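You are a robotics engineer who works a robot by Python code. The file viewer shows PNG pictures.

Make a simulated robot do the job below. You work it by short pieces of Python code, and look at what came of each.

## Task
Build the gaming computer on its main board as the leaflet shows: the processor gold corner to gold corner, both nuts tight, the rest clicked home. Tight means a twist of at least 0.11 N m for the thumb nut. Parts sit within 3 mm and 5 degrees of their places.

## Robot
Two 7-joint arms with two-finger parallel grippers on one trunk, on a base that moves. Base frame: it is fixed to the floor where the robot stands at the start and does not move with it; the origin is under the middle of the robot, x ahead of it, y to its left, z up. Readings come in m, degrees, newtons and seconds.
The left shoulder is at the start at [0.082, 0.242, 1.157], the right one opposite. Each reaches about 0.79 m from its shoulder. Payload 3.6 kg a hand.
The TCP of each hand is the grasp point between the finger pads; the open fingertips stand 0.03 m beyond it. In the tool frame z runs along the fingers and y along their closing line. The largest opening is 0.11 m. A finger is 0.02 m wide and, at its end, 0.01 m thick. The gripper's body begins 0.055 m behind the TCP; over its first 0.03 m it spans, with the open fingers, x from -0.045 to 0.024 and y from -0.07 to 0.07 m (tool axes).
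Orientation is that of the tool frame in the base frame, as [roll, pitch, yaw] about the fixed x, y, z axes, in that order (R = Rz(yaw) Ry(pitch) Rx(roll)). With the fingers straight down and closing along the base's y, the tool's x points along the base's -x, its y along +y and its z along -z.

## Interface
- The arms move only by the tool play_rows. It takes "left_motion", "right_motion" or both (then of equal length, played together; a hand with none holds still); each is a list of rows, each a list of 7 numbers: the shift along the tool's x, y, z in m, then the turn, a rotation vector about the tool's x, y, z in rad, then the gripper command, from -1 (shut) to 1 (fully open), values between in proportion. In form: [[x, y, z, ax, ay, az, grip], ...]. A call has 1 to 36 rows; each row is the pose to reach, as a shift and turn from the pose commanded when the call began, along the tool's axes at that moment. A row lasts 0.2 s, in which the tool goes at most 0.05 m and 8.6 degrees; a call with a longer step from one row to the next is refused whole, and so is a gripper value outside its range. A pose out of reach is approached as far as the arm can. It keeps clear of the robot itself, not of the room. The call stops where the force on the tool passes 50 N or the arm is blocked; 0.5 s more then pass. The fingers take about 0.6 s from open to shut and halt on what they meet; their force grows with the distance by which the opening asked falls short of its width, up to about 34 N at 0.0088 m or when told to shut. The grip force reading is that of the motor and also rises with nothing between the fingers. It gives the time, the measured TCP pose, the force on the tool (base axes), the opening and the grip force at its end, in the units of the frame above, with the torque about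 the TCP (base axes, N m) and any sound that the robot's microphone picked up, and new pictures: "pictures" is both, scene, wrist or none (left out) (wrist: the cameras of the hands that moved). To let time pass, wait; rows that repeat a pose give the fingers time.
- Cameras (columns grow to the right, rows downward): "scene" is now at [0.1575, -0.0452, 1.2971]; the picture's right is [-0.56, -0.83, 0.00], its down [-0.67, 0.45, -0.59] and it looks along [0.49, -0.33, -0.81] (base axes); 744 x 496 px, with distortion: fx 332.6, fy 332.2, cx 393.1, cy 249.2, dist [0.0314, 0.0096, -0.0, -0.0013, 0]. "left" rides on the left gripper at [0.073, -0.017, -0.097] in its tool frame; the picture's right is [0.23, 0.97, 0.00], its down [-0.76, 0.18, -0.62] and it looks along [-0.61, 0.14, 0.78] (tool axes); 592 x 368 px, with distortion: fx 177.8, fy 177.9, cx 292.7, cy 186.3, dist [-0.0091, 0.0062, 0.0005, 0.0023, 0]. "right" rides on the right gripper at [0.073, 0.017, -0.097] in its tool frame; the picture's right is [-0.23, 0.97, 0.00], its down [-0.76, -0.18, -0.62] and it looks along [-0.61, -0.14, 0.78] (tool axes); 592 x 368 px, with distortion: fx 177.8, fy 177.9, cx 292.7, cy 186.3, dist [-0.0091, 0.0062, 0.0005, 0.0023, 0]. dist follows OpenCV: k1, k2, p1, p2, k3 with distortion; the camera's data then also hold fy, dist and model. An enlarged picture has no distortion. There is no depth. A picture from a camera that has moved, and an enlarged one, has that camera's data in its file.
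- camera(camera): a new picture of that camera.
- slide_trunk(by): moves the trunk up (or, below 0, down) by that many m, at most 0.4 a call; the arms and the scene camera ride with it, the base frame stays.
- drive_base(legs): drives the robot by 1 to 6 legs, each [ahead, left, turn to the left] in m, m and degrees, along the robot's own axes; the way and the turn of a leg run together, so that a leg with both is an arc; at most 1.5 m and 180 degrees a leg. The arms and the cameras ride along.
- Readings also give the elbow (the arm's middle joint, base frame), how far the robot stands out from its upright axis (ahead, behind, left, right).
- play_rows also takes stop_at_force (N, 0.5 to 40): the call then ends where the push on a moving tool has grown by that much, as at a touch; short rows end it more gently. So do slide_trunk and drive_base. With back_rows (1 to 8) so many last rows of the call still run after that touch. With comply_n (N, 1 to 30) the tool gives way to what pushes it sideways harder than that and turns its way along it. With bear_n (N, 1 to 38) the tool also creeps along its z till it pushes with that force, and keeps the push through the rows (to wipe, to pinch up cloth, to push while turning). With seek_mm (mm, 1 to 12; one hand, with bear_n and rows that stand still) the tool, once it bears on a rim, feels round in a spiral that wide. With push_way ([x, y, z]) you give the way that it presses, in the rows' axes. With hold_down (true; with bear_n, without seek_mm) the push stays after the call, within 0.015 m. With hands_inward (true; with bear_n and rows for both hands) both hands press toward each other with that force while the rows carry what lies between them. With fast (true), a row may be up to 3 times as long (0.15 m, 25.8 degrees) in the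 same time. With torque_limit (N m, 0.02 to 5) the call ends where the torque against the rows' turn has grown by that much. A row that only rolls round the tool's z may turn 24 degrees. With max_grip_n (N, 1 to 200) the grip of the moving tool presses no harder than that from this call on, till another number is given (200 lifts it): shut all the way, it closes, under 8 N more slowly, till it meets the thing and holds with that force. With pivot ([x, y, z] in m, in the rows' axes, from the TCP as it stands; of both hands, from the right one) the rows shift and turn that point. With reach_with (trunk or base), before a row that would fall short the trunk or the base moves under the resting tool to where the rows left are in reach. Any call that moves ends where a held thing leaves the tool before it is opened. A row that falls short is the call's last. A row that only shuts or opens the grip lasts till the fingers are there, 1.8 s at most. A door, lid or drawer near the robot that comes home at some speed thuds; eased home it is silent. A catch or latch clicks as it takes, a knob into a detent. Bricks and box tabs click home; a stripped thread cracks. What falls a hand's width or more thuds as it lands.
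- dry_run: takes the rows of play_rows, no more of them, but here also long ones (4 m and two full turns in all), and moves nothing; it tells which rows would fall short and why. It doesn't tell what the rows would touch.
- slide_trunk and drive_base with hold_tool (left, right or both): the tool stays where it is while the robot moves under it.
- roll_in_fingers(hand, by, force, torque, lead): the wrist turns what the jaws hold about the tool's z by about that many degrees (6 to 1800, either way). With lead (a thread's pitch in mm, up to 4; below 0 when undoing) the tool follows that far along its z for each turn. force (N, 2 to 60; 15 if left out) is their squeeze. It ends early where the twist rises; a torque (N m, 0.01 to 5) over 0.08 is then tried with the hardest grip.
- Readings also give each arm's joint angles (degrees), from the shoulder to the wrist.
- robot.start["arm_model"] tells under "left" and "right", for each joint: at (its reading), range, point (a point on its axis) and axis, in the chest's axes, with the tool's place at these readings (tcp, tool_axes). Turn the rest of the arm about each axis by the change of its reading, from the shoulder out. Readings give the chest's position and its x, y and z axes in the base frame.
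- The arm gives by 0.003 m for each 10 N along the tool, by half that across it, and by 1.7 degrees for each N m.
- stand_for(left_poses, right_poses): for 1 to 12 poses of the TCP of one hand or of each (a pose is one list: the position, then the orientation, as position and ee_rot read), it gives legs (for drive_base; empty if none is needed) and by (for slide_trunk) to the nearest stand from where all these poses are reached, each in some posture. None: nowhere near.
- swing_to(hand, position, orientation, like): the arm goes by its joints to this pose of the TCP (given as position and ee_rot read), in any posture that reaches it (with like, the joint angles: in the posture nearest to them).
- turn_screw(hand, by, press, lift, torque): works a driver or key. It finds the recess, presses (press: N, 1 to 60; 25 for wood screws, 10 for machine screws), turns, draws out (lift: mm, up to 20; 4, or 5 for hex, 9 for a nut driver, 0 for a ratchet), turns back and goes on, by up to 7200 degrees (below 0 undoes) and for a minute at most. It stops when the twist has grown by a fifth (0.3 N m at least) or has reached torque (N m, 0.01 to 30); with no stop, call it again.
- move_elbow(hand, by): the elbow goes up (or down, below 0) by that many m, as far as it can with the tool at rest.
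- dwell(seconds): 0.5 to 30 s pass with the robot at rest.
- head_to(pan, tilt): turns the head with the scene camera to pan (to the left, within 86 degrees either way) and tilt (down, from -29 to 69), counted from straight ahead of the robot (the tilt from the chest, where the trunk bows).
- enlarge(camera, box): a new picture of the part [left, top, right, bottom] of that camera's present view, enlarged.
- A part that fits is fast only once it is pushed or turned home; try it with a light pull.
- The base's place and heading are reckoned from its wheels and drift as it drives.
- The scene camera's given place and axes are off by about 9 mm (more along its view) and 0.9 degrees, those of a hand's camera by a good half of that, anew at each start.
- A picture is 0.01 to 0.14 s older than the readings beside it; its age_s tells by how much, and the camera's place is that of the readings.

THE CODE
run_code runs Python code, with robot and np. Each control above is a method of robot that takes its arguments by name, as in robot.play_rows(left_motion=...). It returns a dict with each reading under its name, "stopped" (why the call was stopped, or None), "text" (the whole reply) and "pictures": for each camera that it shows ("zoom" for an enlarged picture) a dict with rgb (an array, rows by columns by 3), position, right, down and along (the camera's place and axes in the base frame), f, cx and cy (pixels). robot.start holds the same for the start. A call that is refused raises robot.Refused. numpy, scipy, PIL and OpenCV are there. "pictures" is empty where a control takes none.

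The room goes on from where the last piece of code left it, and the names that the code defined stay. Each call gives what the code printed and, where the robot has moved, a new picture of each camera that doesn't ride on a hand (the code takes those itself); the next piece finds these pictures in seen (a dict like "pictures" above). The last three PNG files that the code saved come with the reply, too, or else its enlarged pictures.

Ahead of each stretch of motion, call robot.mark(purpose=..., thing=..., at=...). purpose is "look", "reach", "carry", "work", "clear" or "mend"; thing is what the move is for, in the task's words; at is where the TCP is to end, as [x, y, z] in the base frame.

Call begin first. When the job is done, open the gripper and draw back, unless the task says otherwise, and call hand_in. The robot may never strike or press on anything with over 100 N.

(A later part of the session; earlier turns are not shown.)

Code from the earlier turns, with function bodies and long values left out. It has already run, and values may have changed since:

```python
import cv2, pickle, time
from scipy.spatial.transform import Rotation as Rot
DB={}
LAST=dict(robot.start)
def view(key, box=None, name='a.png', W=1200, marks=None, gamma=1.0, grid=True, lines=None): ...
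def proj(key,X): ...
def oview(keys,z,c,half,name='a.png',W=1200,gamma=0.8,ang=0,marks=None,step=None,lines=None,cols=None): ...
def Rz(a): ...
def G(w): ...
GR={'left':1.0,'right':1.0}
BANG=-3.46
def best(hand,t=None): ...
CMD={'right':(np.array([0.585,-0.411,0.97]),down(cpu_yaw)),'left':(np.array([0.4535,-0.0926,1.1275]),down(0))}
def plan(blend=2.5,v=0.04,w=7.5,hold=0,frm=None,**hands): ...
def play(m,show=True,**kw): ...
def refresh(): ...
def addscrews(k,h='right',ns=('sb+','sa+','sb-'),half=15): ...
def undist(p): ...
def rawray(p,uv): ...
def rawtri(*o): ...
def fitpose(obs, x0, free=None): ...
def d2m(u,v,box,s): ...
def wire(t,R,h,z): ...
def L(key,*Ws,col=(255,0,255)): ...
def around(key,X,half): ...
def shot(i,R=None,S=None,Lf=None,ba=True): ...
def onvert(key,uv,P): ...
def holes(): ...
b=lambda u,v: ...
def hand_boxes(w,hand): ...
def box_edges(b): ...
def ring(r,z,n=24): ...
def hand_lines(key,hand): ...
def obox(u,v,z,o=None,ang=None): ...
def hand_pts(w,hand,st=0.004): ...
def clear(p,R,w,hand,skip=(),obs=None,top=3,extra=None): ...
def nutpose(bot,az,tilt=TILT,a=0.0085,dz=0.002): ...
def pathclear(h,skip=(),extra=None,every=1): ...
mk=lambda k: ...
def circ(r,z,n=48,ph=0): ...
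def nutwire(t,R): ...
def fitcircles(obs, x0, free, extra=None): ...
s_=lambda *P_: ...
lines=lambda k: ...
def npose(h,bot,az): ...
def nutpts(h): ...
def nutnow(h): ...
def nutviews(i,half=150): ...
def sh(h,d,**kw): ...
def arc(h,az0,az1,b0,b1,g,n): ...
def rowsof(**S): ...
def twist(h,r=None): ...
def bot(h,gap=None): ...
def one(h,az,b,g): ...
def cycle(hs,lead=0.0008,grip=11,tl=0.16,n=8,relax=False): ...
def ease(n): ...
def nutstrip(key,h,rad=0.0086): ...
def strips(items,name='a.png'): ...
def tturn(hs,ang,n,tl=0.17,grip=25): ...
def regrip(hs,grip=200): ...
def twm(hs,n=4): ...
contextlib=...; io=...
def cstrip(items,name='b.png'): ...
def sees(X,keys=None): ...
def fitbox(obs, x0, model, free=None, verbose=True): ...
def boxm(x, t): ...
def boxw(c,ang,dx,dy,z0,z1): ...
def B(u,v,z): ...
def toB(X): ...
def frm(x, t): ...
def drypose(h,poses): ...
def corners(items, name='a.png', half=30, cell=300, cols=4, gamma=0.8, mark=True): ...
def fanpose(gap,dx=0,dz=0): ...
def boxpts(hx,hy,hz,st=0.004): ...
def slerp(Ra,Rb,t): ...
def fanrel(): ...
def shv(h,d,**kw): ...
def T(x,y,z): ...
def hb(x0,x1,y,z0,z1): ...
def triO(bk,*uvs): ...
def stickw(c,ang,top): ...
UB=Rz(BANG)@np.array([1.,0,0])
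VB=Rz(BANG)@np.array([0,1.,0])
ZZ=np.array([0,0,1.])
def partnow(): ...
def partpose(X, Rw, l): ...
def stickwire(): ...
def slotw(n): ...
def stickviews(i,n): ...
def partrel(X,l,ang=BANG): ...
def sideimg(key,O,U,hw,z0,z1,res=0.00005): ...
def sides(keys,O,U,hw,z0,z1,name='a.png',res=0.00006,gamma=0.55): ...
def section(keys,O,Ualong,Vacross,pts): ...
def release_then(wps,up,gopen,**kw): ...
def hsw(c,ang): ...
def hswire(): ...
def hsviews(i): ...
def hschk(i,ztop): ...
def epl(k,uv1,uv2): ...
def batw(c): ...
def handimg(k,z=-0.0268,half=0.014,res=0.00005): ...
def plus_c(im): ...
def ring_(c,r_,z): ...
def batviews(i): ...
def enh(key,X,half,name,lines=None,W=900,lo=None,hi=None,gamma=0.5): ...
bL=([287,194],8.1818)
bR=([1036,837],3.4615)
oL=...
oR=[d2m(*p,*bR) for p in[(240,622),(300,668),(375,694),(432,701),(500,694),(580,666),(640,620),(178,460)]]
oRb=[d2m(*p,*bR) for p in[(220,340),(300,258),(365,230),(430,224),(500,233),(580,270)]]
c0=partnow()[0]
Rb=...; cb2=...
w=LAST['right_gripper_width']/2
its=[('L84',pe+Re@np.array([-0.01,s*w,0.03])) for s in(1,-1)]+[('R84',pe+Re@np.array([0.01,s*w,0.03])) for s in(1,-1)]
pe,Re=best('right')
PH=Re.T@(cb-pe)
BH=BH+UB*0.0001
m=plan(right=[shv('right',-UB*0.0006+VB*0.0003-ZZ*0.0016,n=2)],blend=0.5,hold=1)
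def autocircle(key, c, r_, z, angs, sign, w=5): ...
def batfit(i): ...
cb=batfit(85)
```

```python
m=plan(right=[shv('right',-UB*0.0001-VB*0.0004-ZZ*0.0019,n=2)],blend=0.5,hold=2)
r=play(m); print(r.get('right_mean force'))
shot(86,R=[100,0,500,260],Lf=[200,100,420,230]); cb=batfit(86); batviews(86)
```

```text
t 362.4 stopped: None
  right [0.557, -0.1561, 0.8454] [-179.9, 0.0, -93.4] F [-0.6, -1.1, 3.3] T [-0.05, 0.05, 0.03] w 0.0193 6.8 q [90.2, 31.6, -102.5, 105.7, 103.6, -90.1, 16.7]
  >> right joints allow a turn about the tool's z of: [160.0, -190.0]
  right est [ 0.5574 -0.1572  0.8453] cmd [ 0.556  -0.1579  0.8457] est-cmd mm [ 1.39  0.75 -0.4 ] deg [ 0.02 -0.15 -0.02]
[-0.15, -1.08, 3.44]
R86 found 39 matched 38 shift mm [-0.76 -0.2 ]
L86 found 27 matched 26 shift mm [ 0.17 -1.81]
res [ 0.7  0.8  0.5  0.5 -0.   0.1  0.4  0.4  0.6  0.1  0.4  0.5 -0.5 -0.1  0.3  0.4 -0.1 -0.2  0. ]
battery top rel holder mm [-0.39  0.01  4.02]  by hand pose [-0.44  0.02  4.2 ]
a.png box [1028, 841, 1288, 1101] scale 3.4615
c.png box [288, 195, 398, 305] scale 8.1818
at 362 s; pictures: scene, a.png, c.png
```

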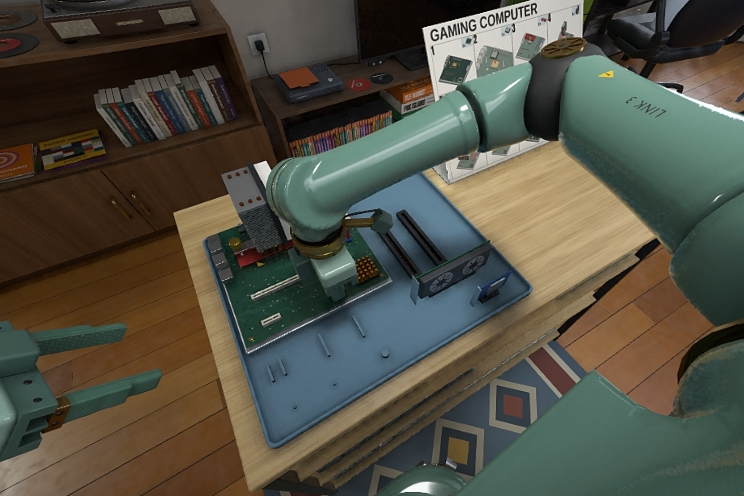

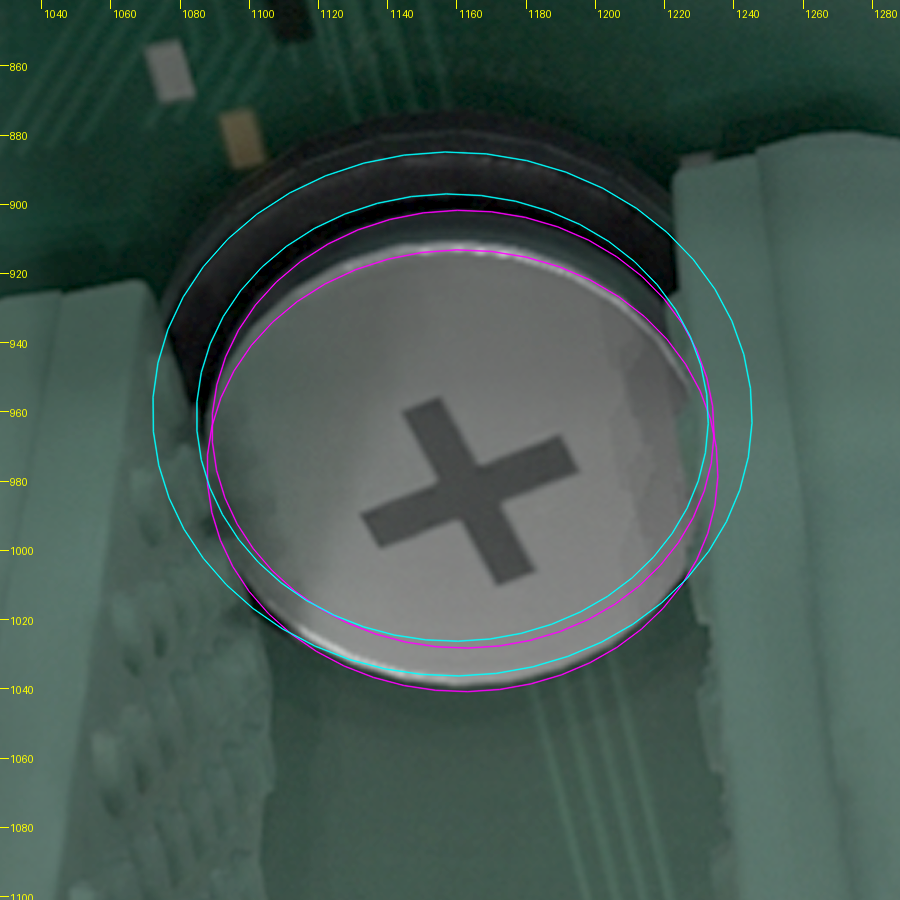

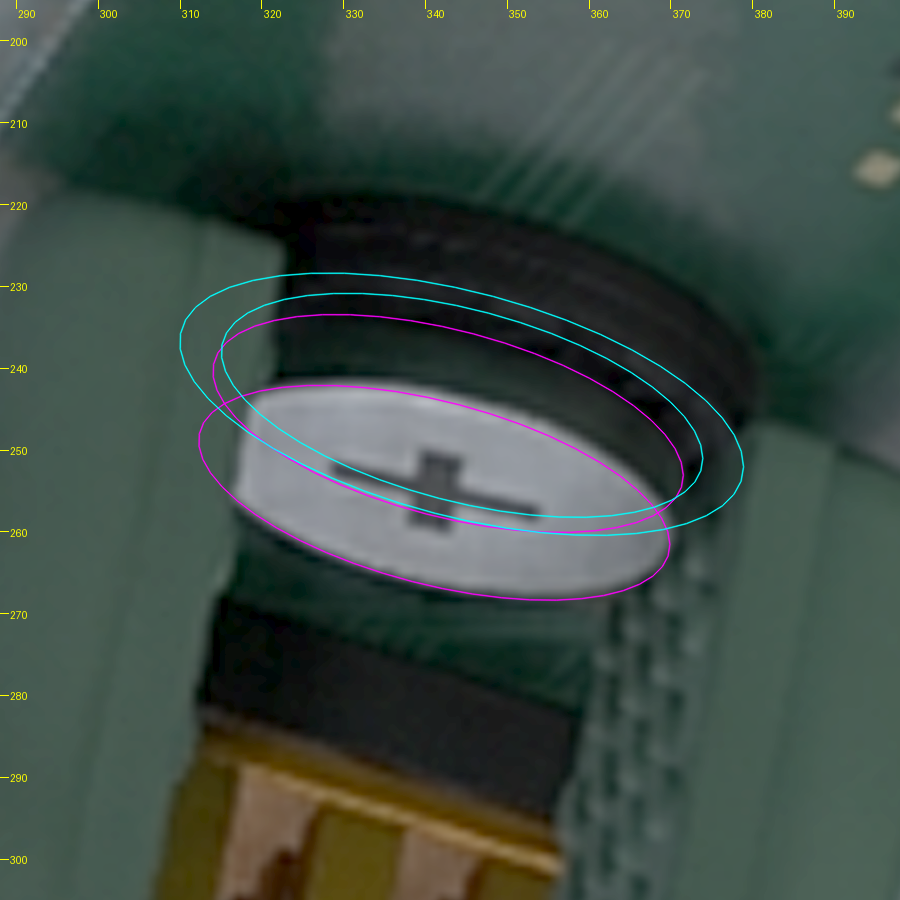

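```python
m=plan(right=[shv('right',UB*0.0007+ZZ*0.0009,n=1)],blend=0.3,hold=2)
r=play(m); print(r.get('right_mean force'))
shot(87,R=[100,0,500,260],Lf=[200,100,420,230]); cb=batfit(87); batviews(87)
```

```text
t 363.3 stopped: None
  right [0.557, -0.1561, 0.8454] [-179.9, 0.0, -93.4] F [-0.2, -1.8, 4.6] T [-0.03, 0.02, 0.01] w 0.0193 7.2 q [90.2, 31.6, -102.5, 105.7, 103.6, -90.1, 16.8]
  >> right joints allow a turn about the tool's z of: [160.0, -190.0]
  right est [ 0.5574 -0.1572  0.8453] cmd [ 0.5567 -0.158   0.8466] est-cmd mm [ 0.69  0.79 -1.31] deg [ 0.02 -0.15 -0.02]
[-0.12, -0.88, 3.37]
R87 found 40 matched 39 shift mm [-0.73 -0.17]
L87 found 27 matched 26 shift mm [ 0.02 -1.73]
res [ 0.7  0.3  0.7  0.7  0.2  0.   0.5  0.4  0.6  0.6  0.1  0.3 -0.4 -0.1  0.4 -0.2 -0.  -0.   0.2]
battery top rel holder mm [-0.38  0.01  3.97]  by hand pose [-0.43  0.04  4.2 ]
a.png box [1028, 841, 1288, 1101] scale 3.4615
c.png box [288, 195, 398, 305] scale 8.1818
at 363 s; pictures: scene, a.png, c.png
```

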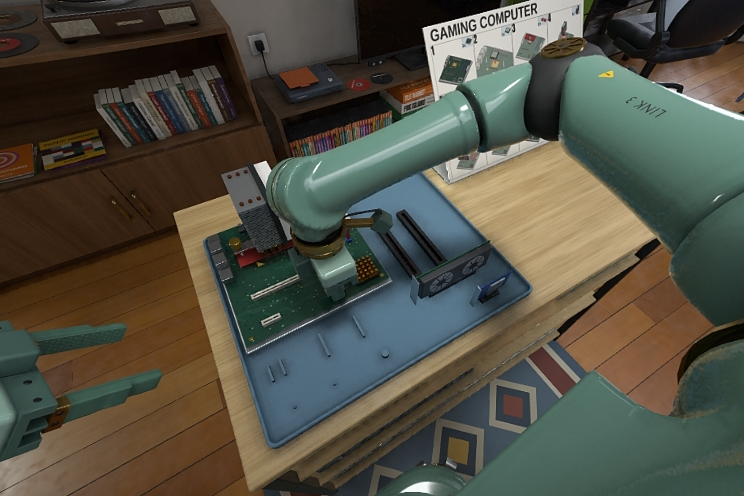

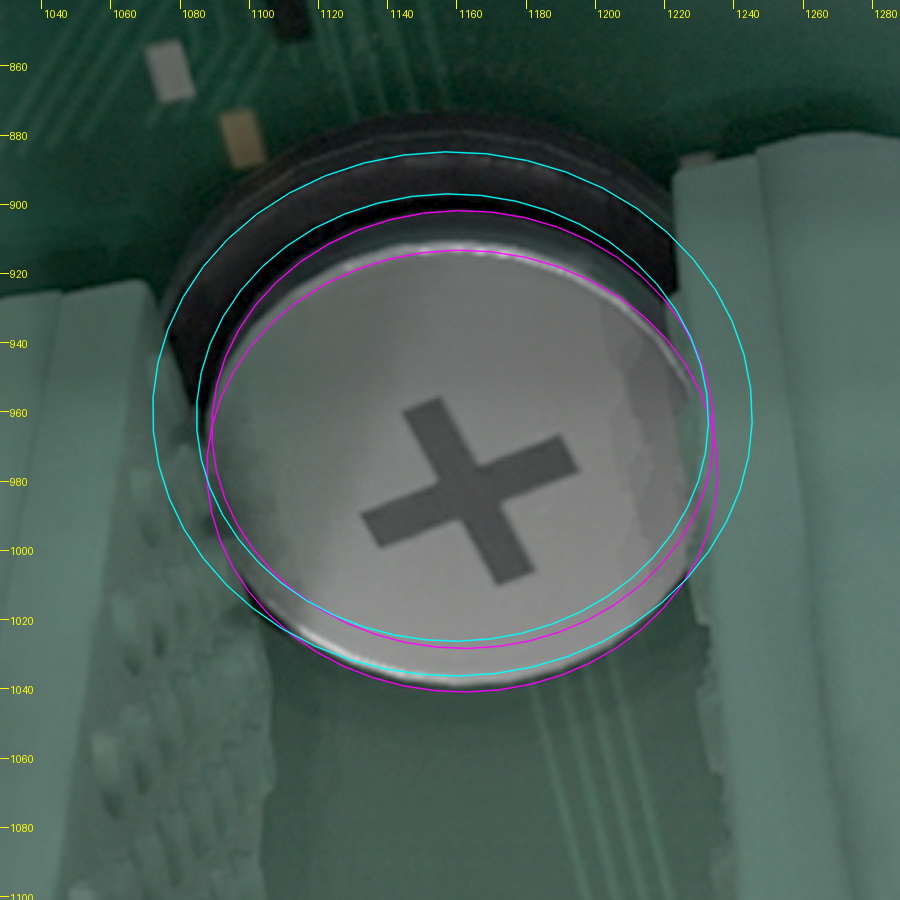

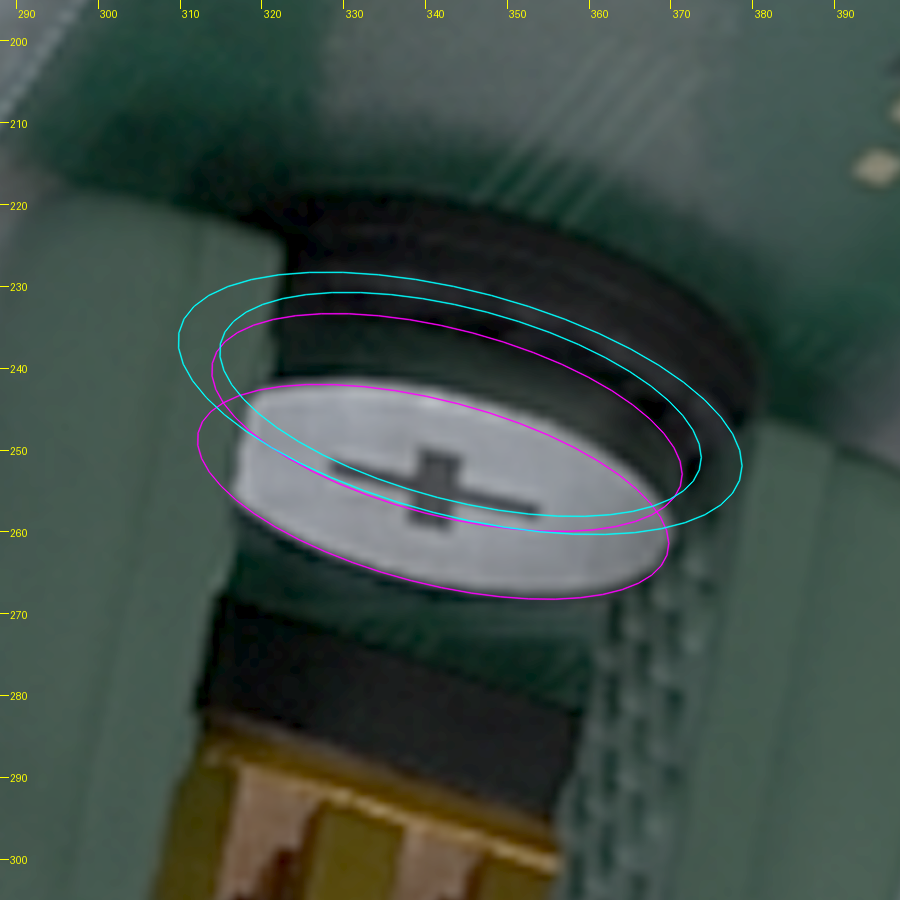

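```python
r=play({'right_motion':[[0,0,0,0,0,0,G(0.024)]]},max_grip_n=200)
shot(88,R=[100,0,500,260],Lf=[200,100,420,230])
def batviews2(i,c):
    for k,nm,hf in(('R','a.png',130),('S','b.png',80),('L','c.png',55)):
        kk=k+str(i)
        if kk in DB: enh(kk,BH+ZZ*0.002,hf,nm,gamma=0.6,lines=L(kk,batw(c)[0])+L(kk,ring_(BH,0.012,BH[2]),col=(0,255,255)))
batviews2(88,BH+ZZ*0.0016)
```

```text
t 368.5 stopped: None
  right [0.5575, -0.156, 0.8449] [-179.9, 0.0, -93.4] F [0.2, 0.0, -0.5] T [-0.01, -0.02, 0.0] w 0.0247 0.6 q [90.1, 31.5, -102.5, 105.6, 103.6, -90.1, 16.7]
  >> right joints allow a turn about the tool's z of: [160.0, -190.0]
  right est [ 0.5579 -0.1571  0.8448] cmd [ 0.5567 -0.158   0.8466] est-cmd mm [ 1.16  0.89 -1.81] deg [ 0.01 -0.13 -0.01]
R88 found 42 matched 41 shift mm [-0.71 -0.19]
L88 found 27 matched 26 shift mm [ 0.2  -1.72]
a.png box [1031, 842, 1291, 1102] scale 3.4615
c.png box [287, 195, 397, 305] scale 8.1818
at 369 s; pictures: scene, a.png, c.png
```

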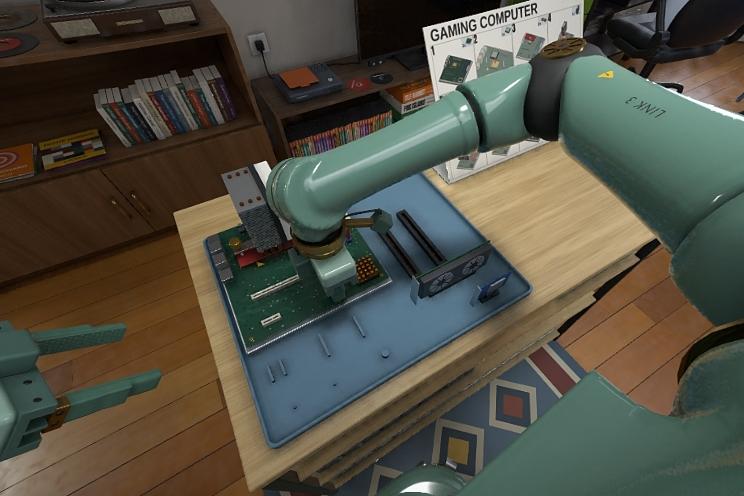

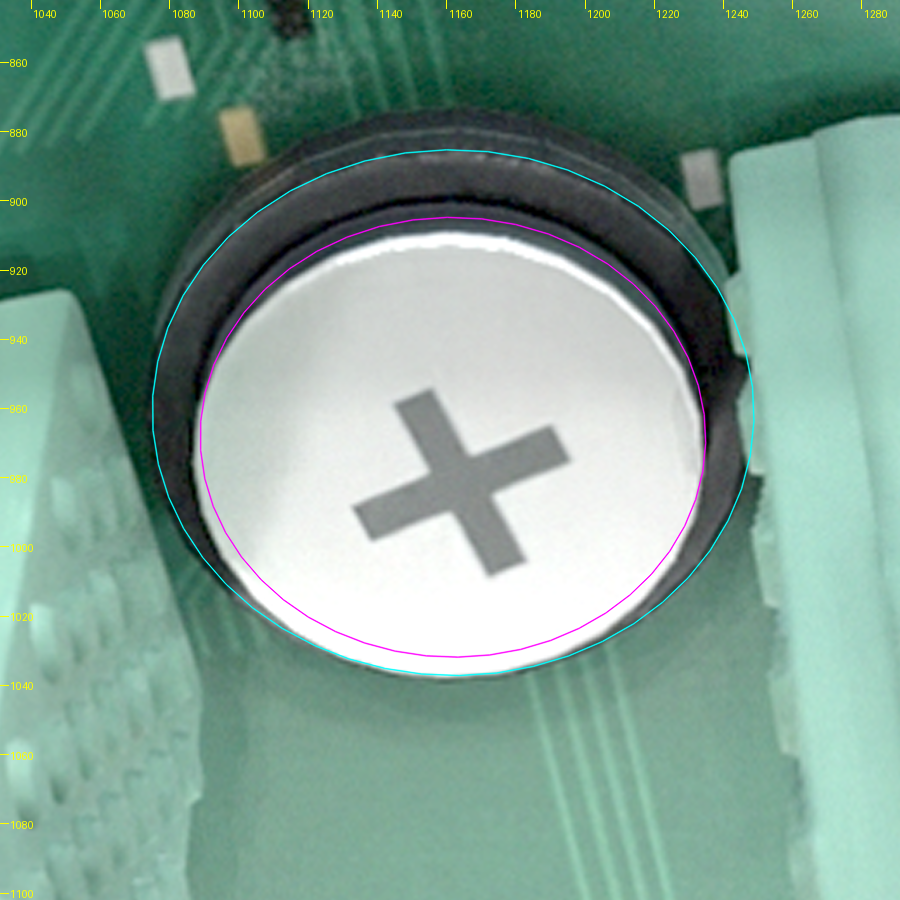

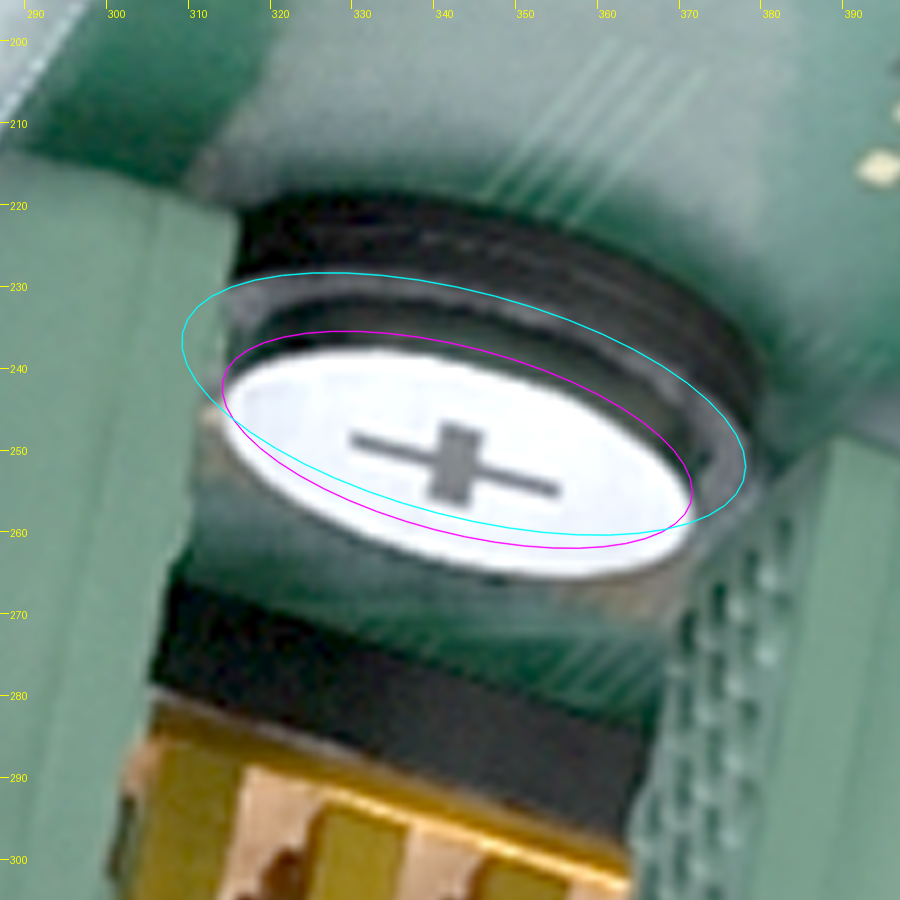

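```python
def batfit2(i,c0):
    oL=autocircle('L%d'%i,c0,0.0098,-0.0001,list(range(-180,180,20)),1)
    oR=autocircle('R%d'%i,c0,0.0099,-0.0002,[0,15,30,45,60,75,90,105,120,135,150,165],1)
    cb,Rb=fitcircles([('L%d'%i,0.0098,-0.0001,oL),('R%d'%i,0.0099,-0.0002,oR)],np.r_[c0,0.001,0.001],[0,1,2,3,4])
    print('battery top rel holder mm',np.round(Rz(-BANG)@(cb-BH)*1e3,2),'tilt',np.round(np.degrees(Rot.from_matrix(Rb).as_rotvec()),1)); return cb
cb=batfit2(88,BH+ZZ*0.0027)
pe,Re=best('right'); print('tip rel',np.round(Rz(-BANG)@(pe+Re[:,2]*0.03-BH)*1e3,2))
```

```text
res [ 0.5  0.8  0.4  0.1 -0.1 -0.2 -0.2 -0.1  0.  -0.1 -0.1 -0.1  0.1  0.1  0.   0.   0.2  0.2  0.4  0.  -0.3  0.1  0.4  0.1 -0.3 -0.1  0.   0.2  0.1 -0.6]
battery top rel holder mm [0.14 0.41 2.93] tilt [-1.7 -0.5  0. ]
tip rel [ 0.13  0.53 -0.5 ]
at 369 s; pictures: none, as the robot has not moved
```

```python
robot.mark(purpose='work',thing='battery',at=[float(BH[0]),float(BH[1]),0.8472])
p0,Rc=CMD['right']; q=Rot.from_matrix(Rc).as_quat(); go=GR['right']; gc=G(0.002); d0=-VB*0.0004
S=[np.r_[p0+ZZ*z+d0*f,q,g] for z,f,g in[(0.004,0,go),(0.008,0.5,go),(0.009,1,go),(0.009,1,gc),(0.0065,1,gc),(0.004,1,gc),(0.002,1,gc),(0.0002,1,gc),(-0.0014,1,gc),(-0.0028,1,gc),(-0.0028,1,gc),(-0.0028,1,gc)]]
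r=play(rowsof(right=S)); print(r.get('right_mean force'))
shot(89,R=[100,0,500,260],Lf=[200,100,420,230])
pe,Re=best('right'); print('tip rel',np.round(Rz(-BANG)@(pe+Re[:,2]*0.03-BH)*1e3,2))
batviews2(89,BH+ZZ*0.0016)
```

```text
t 371.4 stopped: None
  right [0.5572, -0.1593, 0.8465] [-179.8, -0.2, -93.6] F [-1.0, -2.1, 11.0] T [-0.06, 0.0, -0.01] w 0.0003 25.1 q [90.3, 31.8, -102.4, 105.7, 103.8, -90.3, 16.6]
  >> right joints allow a turn about the tool's z of: [160.0, -190.0]
  >> heard: snap
  right est [ 0.5577 -0.1586  0.8469] cmd [ 0.5567 -0.1583  0.8438] est-cmd mm [ 1.07 -0.26  3.09] deg [-0.11 -0.19 -0.08]
[-0.16, -2.6, 11.35]
R89 found 40 matched 40 shift mm [-0.17 -0.42]
L89 found 29 matched 28 shift mm [-0.81  1.92]
tip rel [ 0.63 -1.28  1.56]
a.png box [1038, 845, 1298, 1105] scale 3.4615
c.png box [289, 195, 399, 305] scale 8.1818
at 371 s; pictures: scene, a.png, c.png
```

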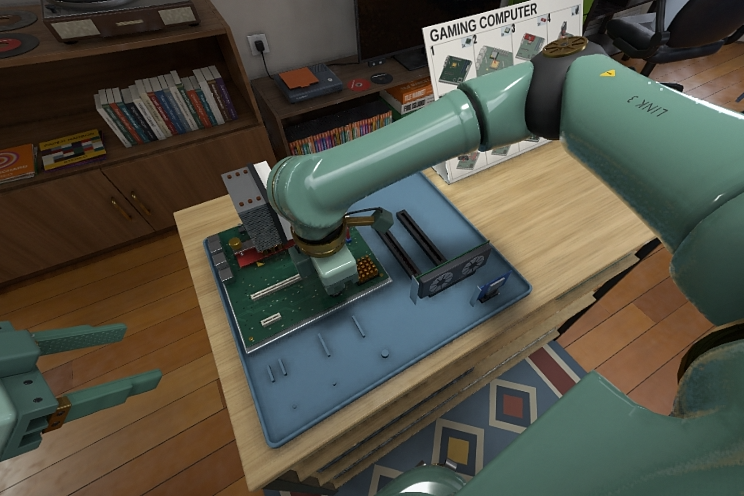

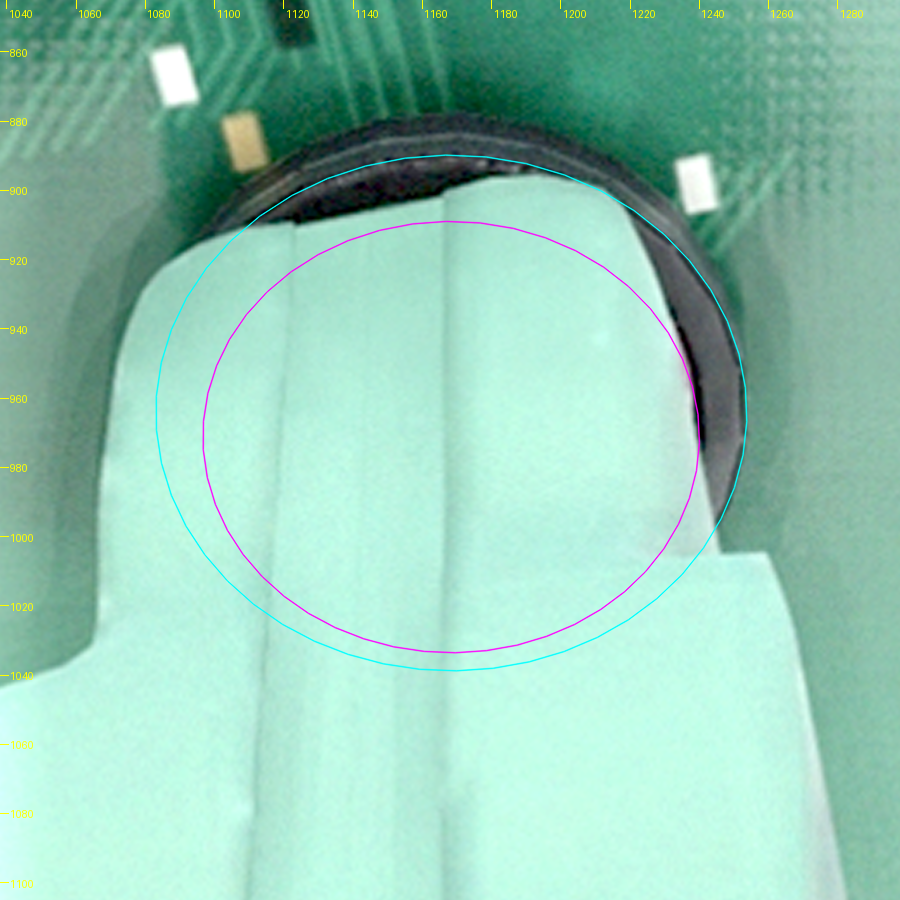

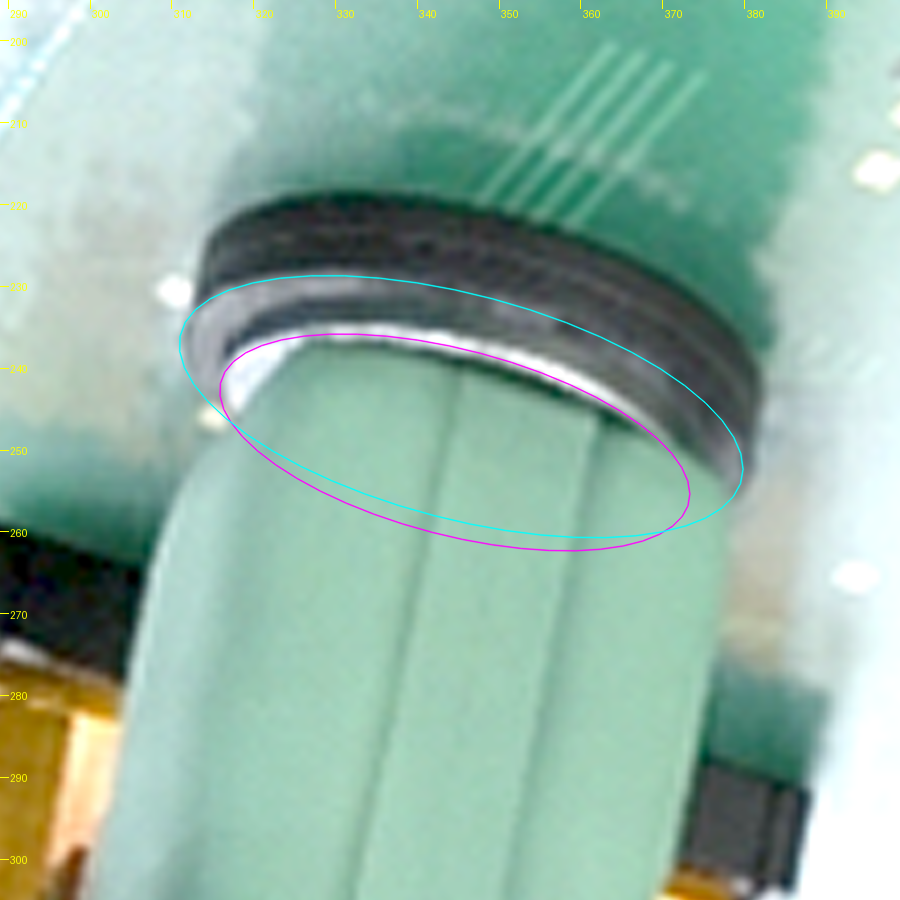

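```python
sees([0.617,-0.086,0.823],[k for k in DB if k[1:].isdigit() and k[0]=='R'])
oview(['S44','R22','R50','R45'],0.8228,[0.6175,-0.086],(0.012,0.055),'a.png',W=1400,cols=1,gamma=0.9,ang=BANG,step=5)
oview(['S44','R22','R50','R45'],0.8228,[0.566,-0.051],(0.012,0.022),'b.png',W=1400,cols=2,gamma=0.9,ang=BANG,step=2)
```

```text
R0 cam [ 0.214 -0.362  1.235] dist 0.64 px/mm 2.3 [885. 560.] (819, 1285)
R1 cam [ 0.32  -0.402  1.238] dist 0.60 px/mm 2.8 [1180.  687.] (1061, 1669)
R5 cam [ 0.674 -0.273  1.034] dist 0.29 px/mm 3.7 [ 910. 1142.] (1336, 1805)
R14 cam [ 0.685 -0.181  0.975] dist 0.19 px/mm 7.5 [1587.  635.] (1157, 2104)
R15 cam [ 0.682 -0.18   0.971] dist 0.19 px/mm 7.6 [1582.  645.] (1157, 2104)
R16 cam [ 0.682 -0.182  0.949] dist 0.17 px/mm 8.6 [1650.  725.] (1157, 2104)
R17 cam [ 0.683 -0.179  0.944] dist 0.17 px/mm 8.8 [1673.  742.] (1157, 2104)
R18 cam [ 0.787 -0.38   1.058] dist 0.41 px/mm 3.6 [ 432. 1151.] (1276, 2402)
R20 cam [ 0.682 -0.181  1.058] dist 0.26 px/mm 5.3 [1583.  707.] (1390, 2404)
R21 cam [ 0.685 -0.179  1.052] dist 0.26 px/mm 5.5 [1605.  700.] (1390, 2404)
R22 cam [ 0.683 -0.179  1.041] dist 0.25 px/mm 5.7 [1615.  721.] (1390, 2404)
R25 cam [ 0.742 -0.29   0.917] dist 0.26 px/mm 4.5 [1311.  990.] (1299, 2166)
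R26 cam [ 0.742 -0.288  0.912] dist 0.25 px/mm 4.5 [1317. 1005.] (1299, 2166)
R27 cam [ 0.741 -0.288  0.912] dist 0.25 px/mm 4.5 [1318. 1004.] (1299, 2166)
R28 cam [ 0.607 -0.256  0.911] dist 0.19 px/mm 9.3 [1808.  678.] (1299, 2166)
R29 cam [ 0.608 -0.256  0.911] dist 0.19 px/mm 9.3 [1807.  678.] (1299, 2166)
R30 cam [ 0.608 -0.256  0.912] dist 0.19 px/mm 9.3 [1807.  679.] (1299, 2166)
R31 cam [ 0.607 -0.257  0.911] dist 0.19 px/mm 9.2 [1806.  679.] (1299, 2166)
R32 cam [ 0.607 -0.257  0.91 ] dist 0.19 px/mm 9.2 [1806.  684.] (1299, 2166)
R33 cam [ 0.607 -0.257  0.909] dist 0.19 px/mm 9.3 [1812.  696.] (1299, 2166)
R34 cam [ 0.607 -0.257  0.908] dist 0.19 px/mm 9.2 [1810.  703.] (1299, 2166)
R35 cam [ 0.606 -0.257  0.907] dist 0.19 px/mm 9.3 [1817.  711.] (1299, 2166)
R36 cam [ 0.607 -0.256  0.907] dist 0.19 px/mm 9.4 [1819.  706.] (1299, 2166)
R37 cam [ 0.741 -0.29   0.908] dist 0.25 px/mm 4.5 [1325. 1023.] (1299, 2166)
R38 cam [ 0.707 -0.295  0.909] dist 0.24 px/mm 5.1 [1439.  976.] (1299, 2166)
R39 cam [ 0.607 -0.258  0.907] dist 0.19 px/mm 9.2 [1811.  708.] (1299, 2166)
R40 cam [ 0.741 -0.29   0.908] dist 0.25 px/mm 4.5 [1322. 1019.] (1299, 2166)
R41 cam [ 0.695 -0.295  0.908] dist 0.24 px/mm 5.3 [1479.  954.] (1299, 2166)
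R42 cam [ 0.647 -0.284  0.907] dist 0.22 px/mm 6.8 [1649.  853.] (1299, 2166)
R43 cam [ 0.622 -0.27   0.907] dist 0.20 px/mm 8.1 [1746.  771.] (1299, 2166)
R45 cam [ 0.622 -0.27   0.907] dist 0.20 px/mm 8.1 [2105.  771.] (2218, 2875)
R46 cam [ 0.363 -0.244  1.017] dist 0.36 px/mm 4.0 [1845. 1334.] (1570, 2404)
R48 cam [ 0.678 -0.239  1.012] dist 0.25 px/mm 5.1 [1649. 1035.] (1570, 2404)
R49 cam [ 0.678 -0.232  1.013] dist 0.25 px/mm 5.2 [1648. 1007.] (1570, 2404)
R50 cam [ 0.679 -0.222  1.014] dist 0.24 px/mm 5.3 [1654.  974.] (1570, 2404)
R51 cam [ 0.678 -0.228  1.014] dist 0.25 px/mm 5.2 [1646.  989.] (1570, 2404)
R52 cam [ 0.68  -0.222  1.015] dist 0.24 px/mm 5.3 [1651.  973.] (1570, 2404)
R54 cam [ 0.68  -0.222  1.015] dist 0.24 px/mm 5.3 [1889.   77.] (1323, 2989)
R74 cam [ 0.54  -0.281  0.956] dist 0.25 px/mm 4.6 [1078. 1489.] (1570, 2404)
R75 cam [ 0.539 -0.282  0.954] dist 0.25 px/mm 4.6 [1079. 1497.] (1570, 2404)
R76 cam [ 0.539 -0.281  0.951] dist 0.25 px/mm 4.6 [1078. 1507.] (1570, 2404)
R77 cam [ 0.539 -0.281  0.951] dist 0.25 px/mm 4.6 [1078. 1507.] (1570, 2404)
R84 cam [ 0.535 -0.231  0.946] dist 0.21 px/mm 5.5 [ 961. 1386.] (1570, 2404)
R85 cam [ 0.535 -0.23   0.945] dist 0.21 px/mm 5.5 [ 957. 1387.] (1570, 2404)
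R86 cam [ 0.534 -0.23   0.945] dist 0.21 px/mm 5.5 [ 954. 1392.] (1570, 2404)
R87 cam [ 0.534 -0.23   0.945] dist 0.21 px/mm 5.5 [ 954. 1392.] (1570, 2404)
R88 cam [ 0.535 -0.23   0.944] dist 0.21 px/mm 5.5 [ 956. 1394.] (1570, 2404)
R89 cam [ 0.535 -0.232  0.946] dist 0.21 px/mm 5.4 [ 964. 1390.] (1570, 2404)
a.png mm/px 0.0960 cell 1146 250 centre [ 0.6175 -0.086 ]
b.png mm/px 0.0629 cell 700 382 centre [ 0.566 -0.051]
at 371 s; pictures: a.png, b.png
```

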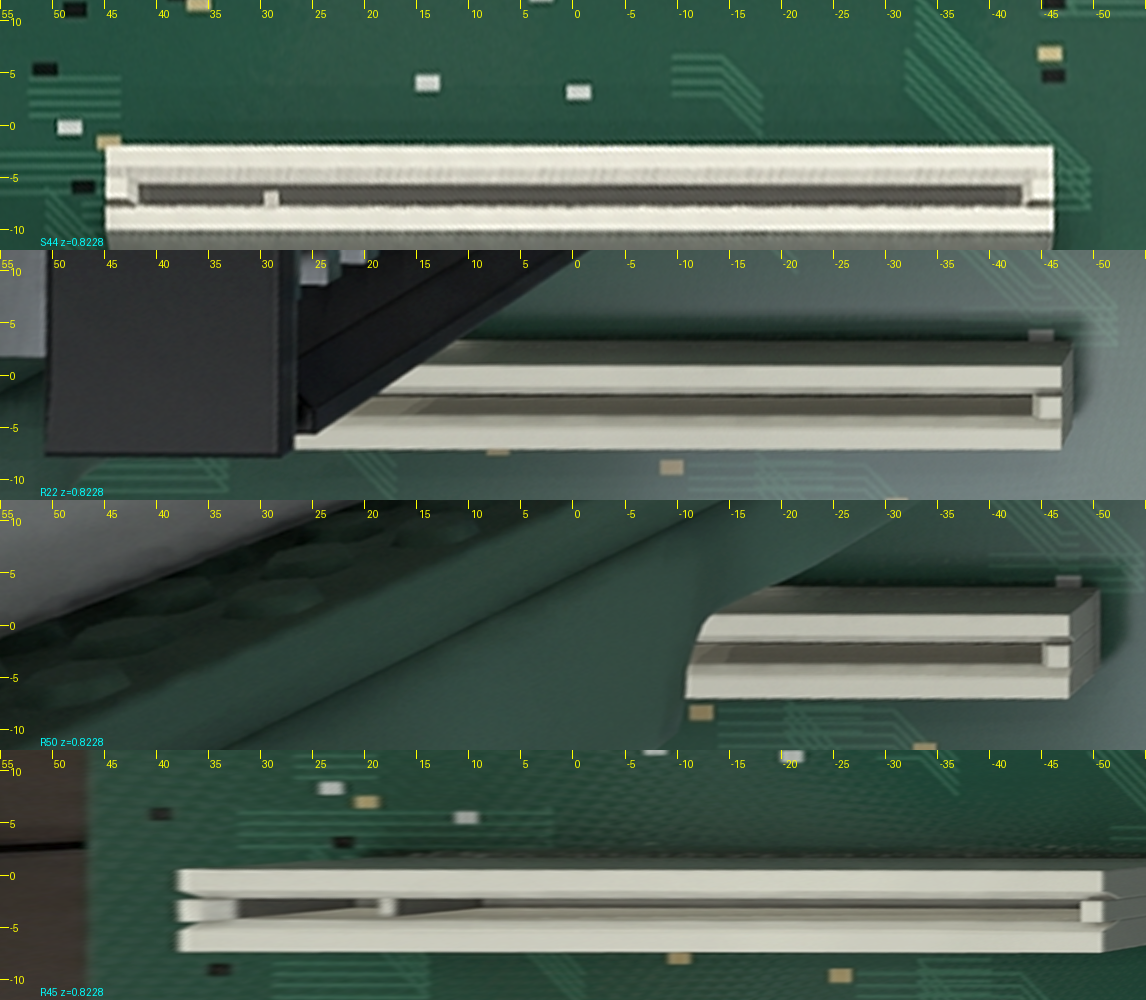

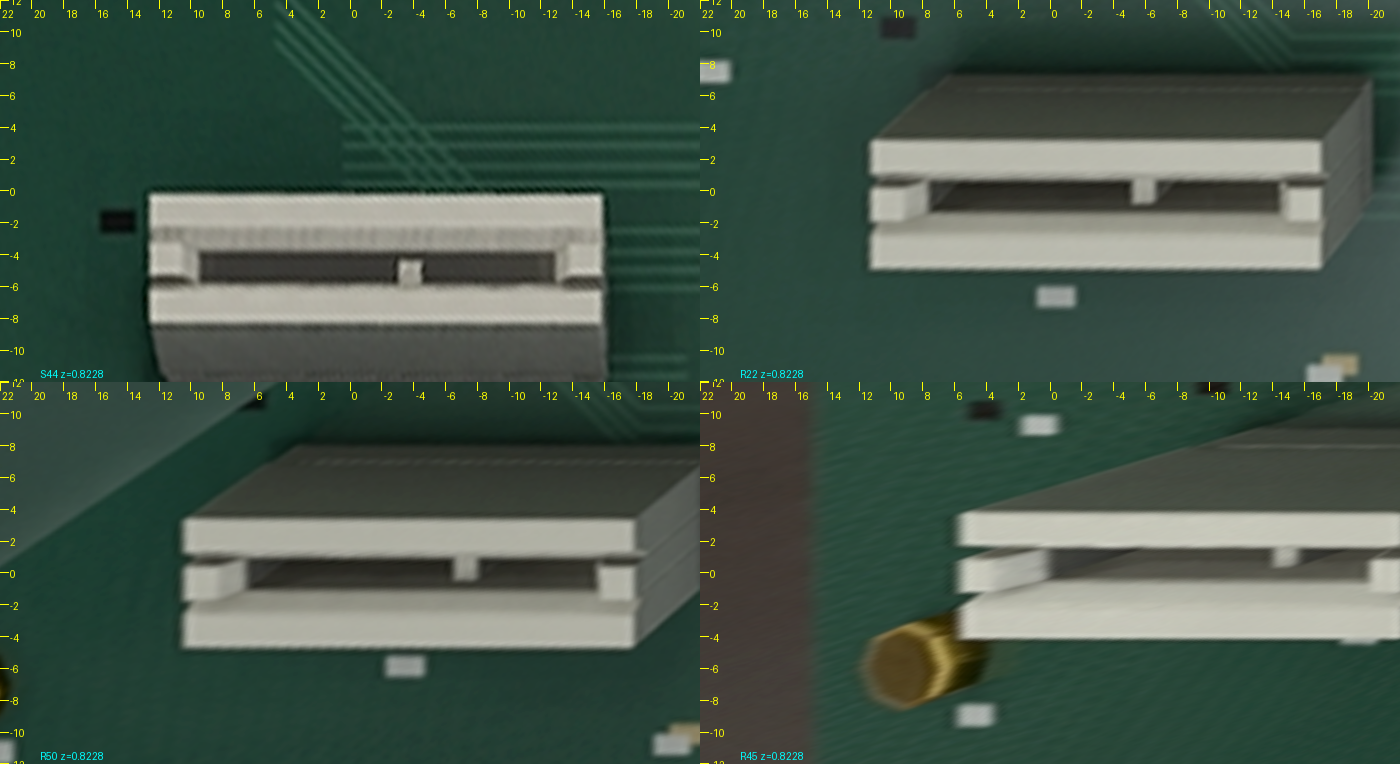

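```python
with contextlib.redirect_stdout(io.StringIO()):
    bk=oview(['S44','R22','R50','R45'],0.8228,[0.6175,-0.086],(0.012,0.055),'t.png',W=1400,cols=1,gamma=0.9,ang=BANG,step=5)
    bk2=oview(['S44','R22','R50','R45'],0.8228,[0.566,-0.051],(0.012,0.022),'t.png',W=1400,cols=2,gamma=0.9,ang=BANG,step=2)
Q4=[]
for uvs in([(106,146),(178,869)],[(106,231),(178,952)],[(1053,147),(1061,366),(1069,615),(1103,871)],[(1053,231),(1061,449),(1069,698),(1103,952)]):
    X,e=triO(bk,*uvs); Q4.append(X); print(np.round(toB(X)*1e3,2),np.round(e,2))
GS=np.mean(Q4,0); print('long',GS,toB(GS)*1e3)
Q4=[]
for uvs in([(150,194),(870,140),(183,519),(960,513)],[(150,323),(870,269),(183,648),(960,639)],[(603,194),(1321,140),(635,519)],[(603,323),(1321,269),(635,648)]):
    X,e=triO(bk2,*uvs); Q4.append(X); print(np.round(toB(X)*1e3,2),np.round(e,2))
WS_=np.mean(Q4,0); print('short',WS_,toB(WS_)*1e3)
shot(90,S=[400,225,530,320])
view('S90',None,'a.png',gamma=0.7,W=1300)
view('R46',[330,860,1230,1180],'b.png',gamma=0.7,W=1400)
view('R72',[1380,560,2404,1300],'c.png',gamma=0.7,W=1200)
```

```text
[-89.    61.15 819.98] [0.05 0.05]
[-97.22  61.15 819.98] [0.05 0.05]
[-89.14 -30.35 819.89] [0.04 0.02 0.02 0.04]
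[-97.22 -30.35 819.87] [0.02 0.02 0.03 0.01]
long [ 0.6134 -0.0863  0.8199] [-93.1454  15.4018 819.9304]
[-140.97   60.79  819.96] [0.11 0.03 0.07 0.02]
[-149.16   60.78  819.98] [0.09 0.02 0.06 0.02]
[-141.     32.1   819.89] [0.03 0.03 0.  ]
[-149.2    32.08  819.93] [0.01 0.03 0.02]
short [ 0.5634 -0.0522  0.8199] [-145.0834   46.4379  819.9402]
S90 found 0 matched 0 shift mm [0. 0.]
a.png box [0, 0, 776, 570] scale 1.6753
b.png box [330, 860, 1230, 1180] scale 1.5556
c.png box [1380, 560, 2404, 1300] scale 1.1719
at 371 s; pictures: a.png, b.png, c.png
```

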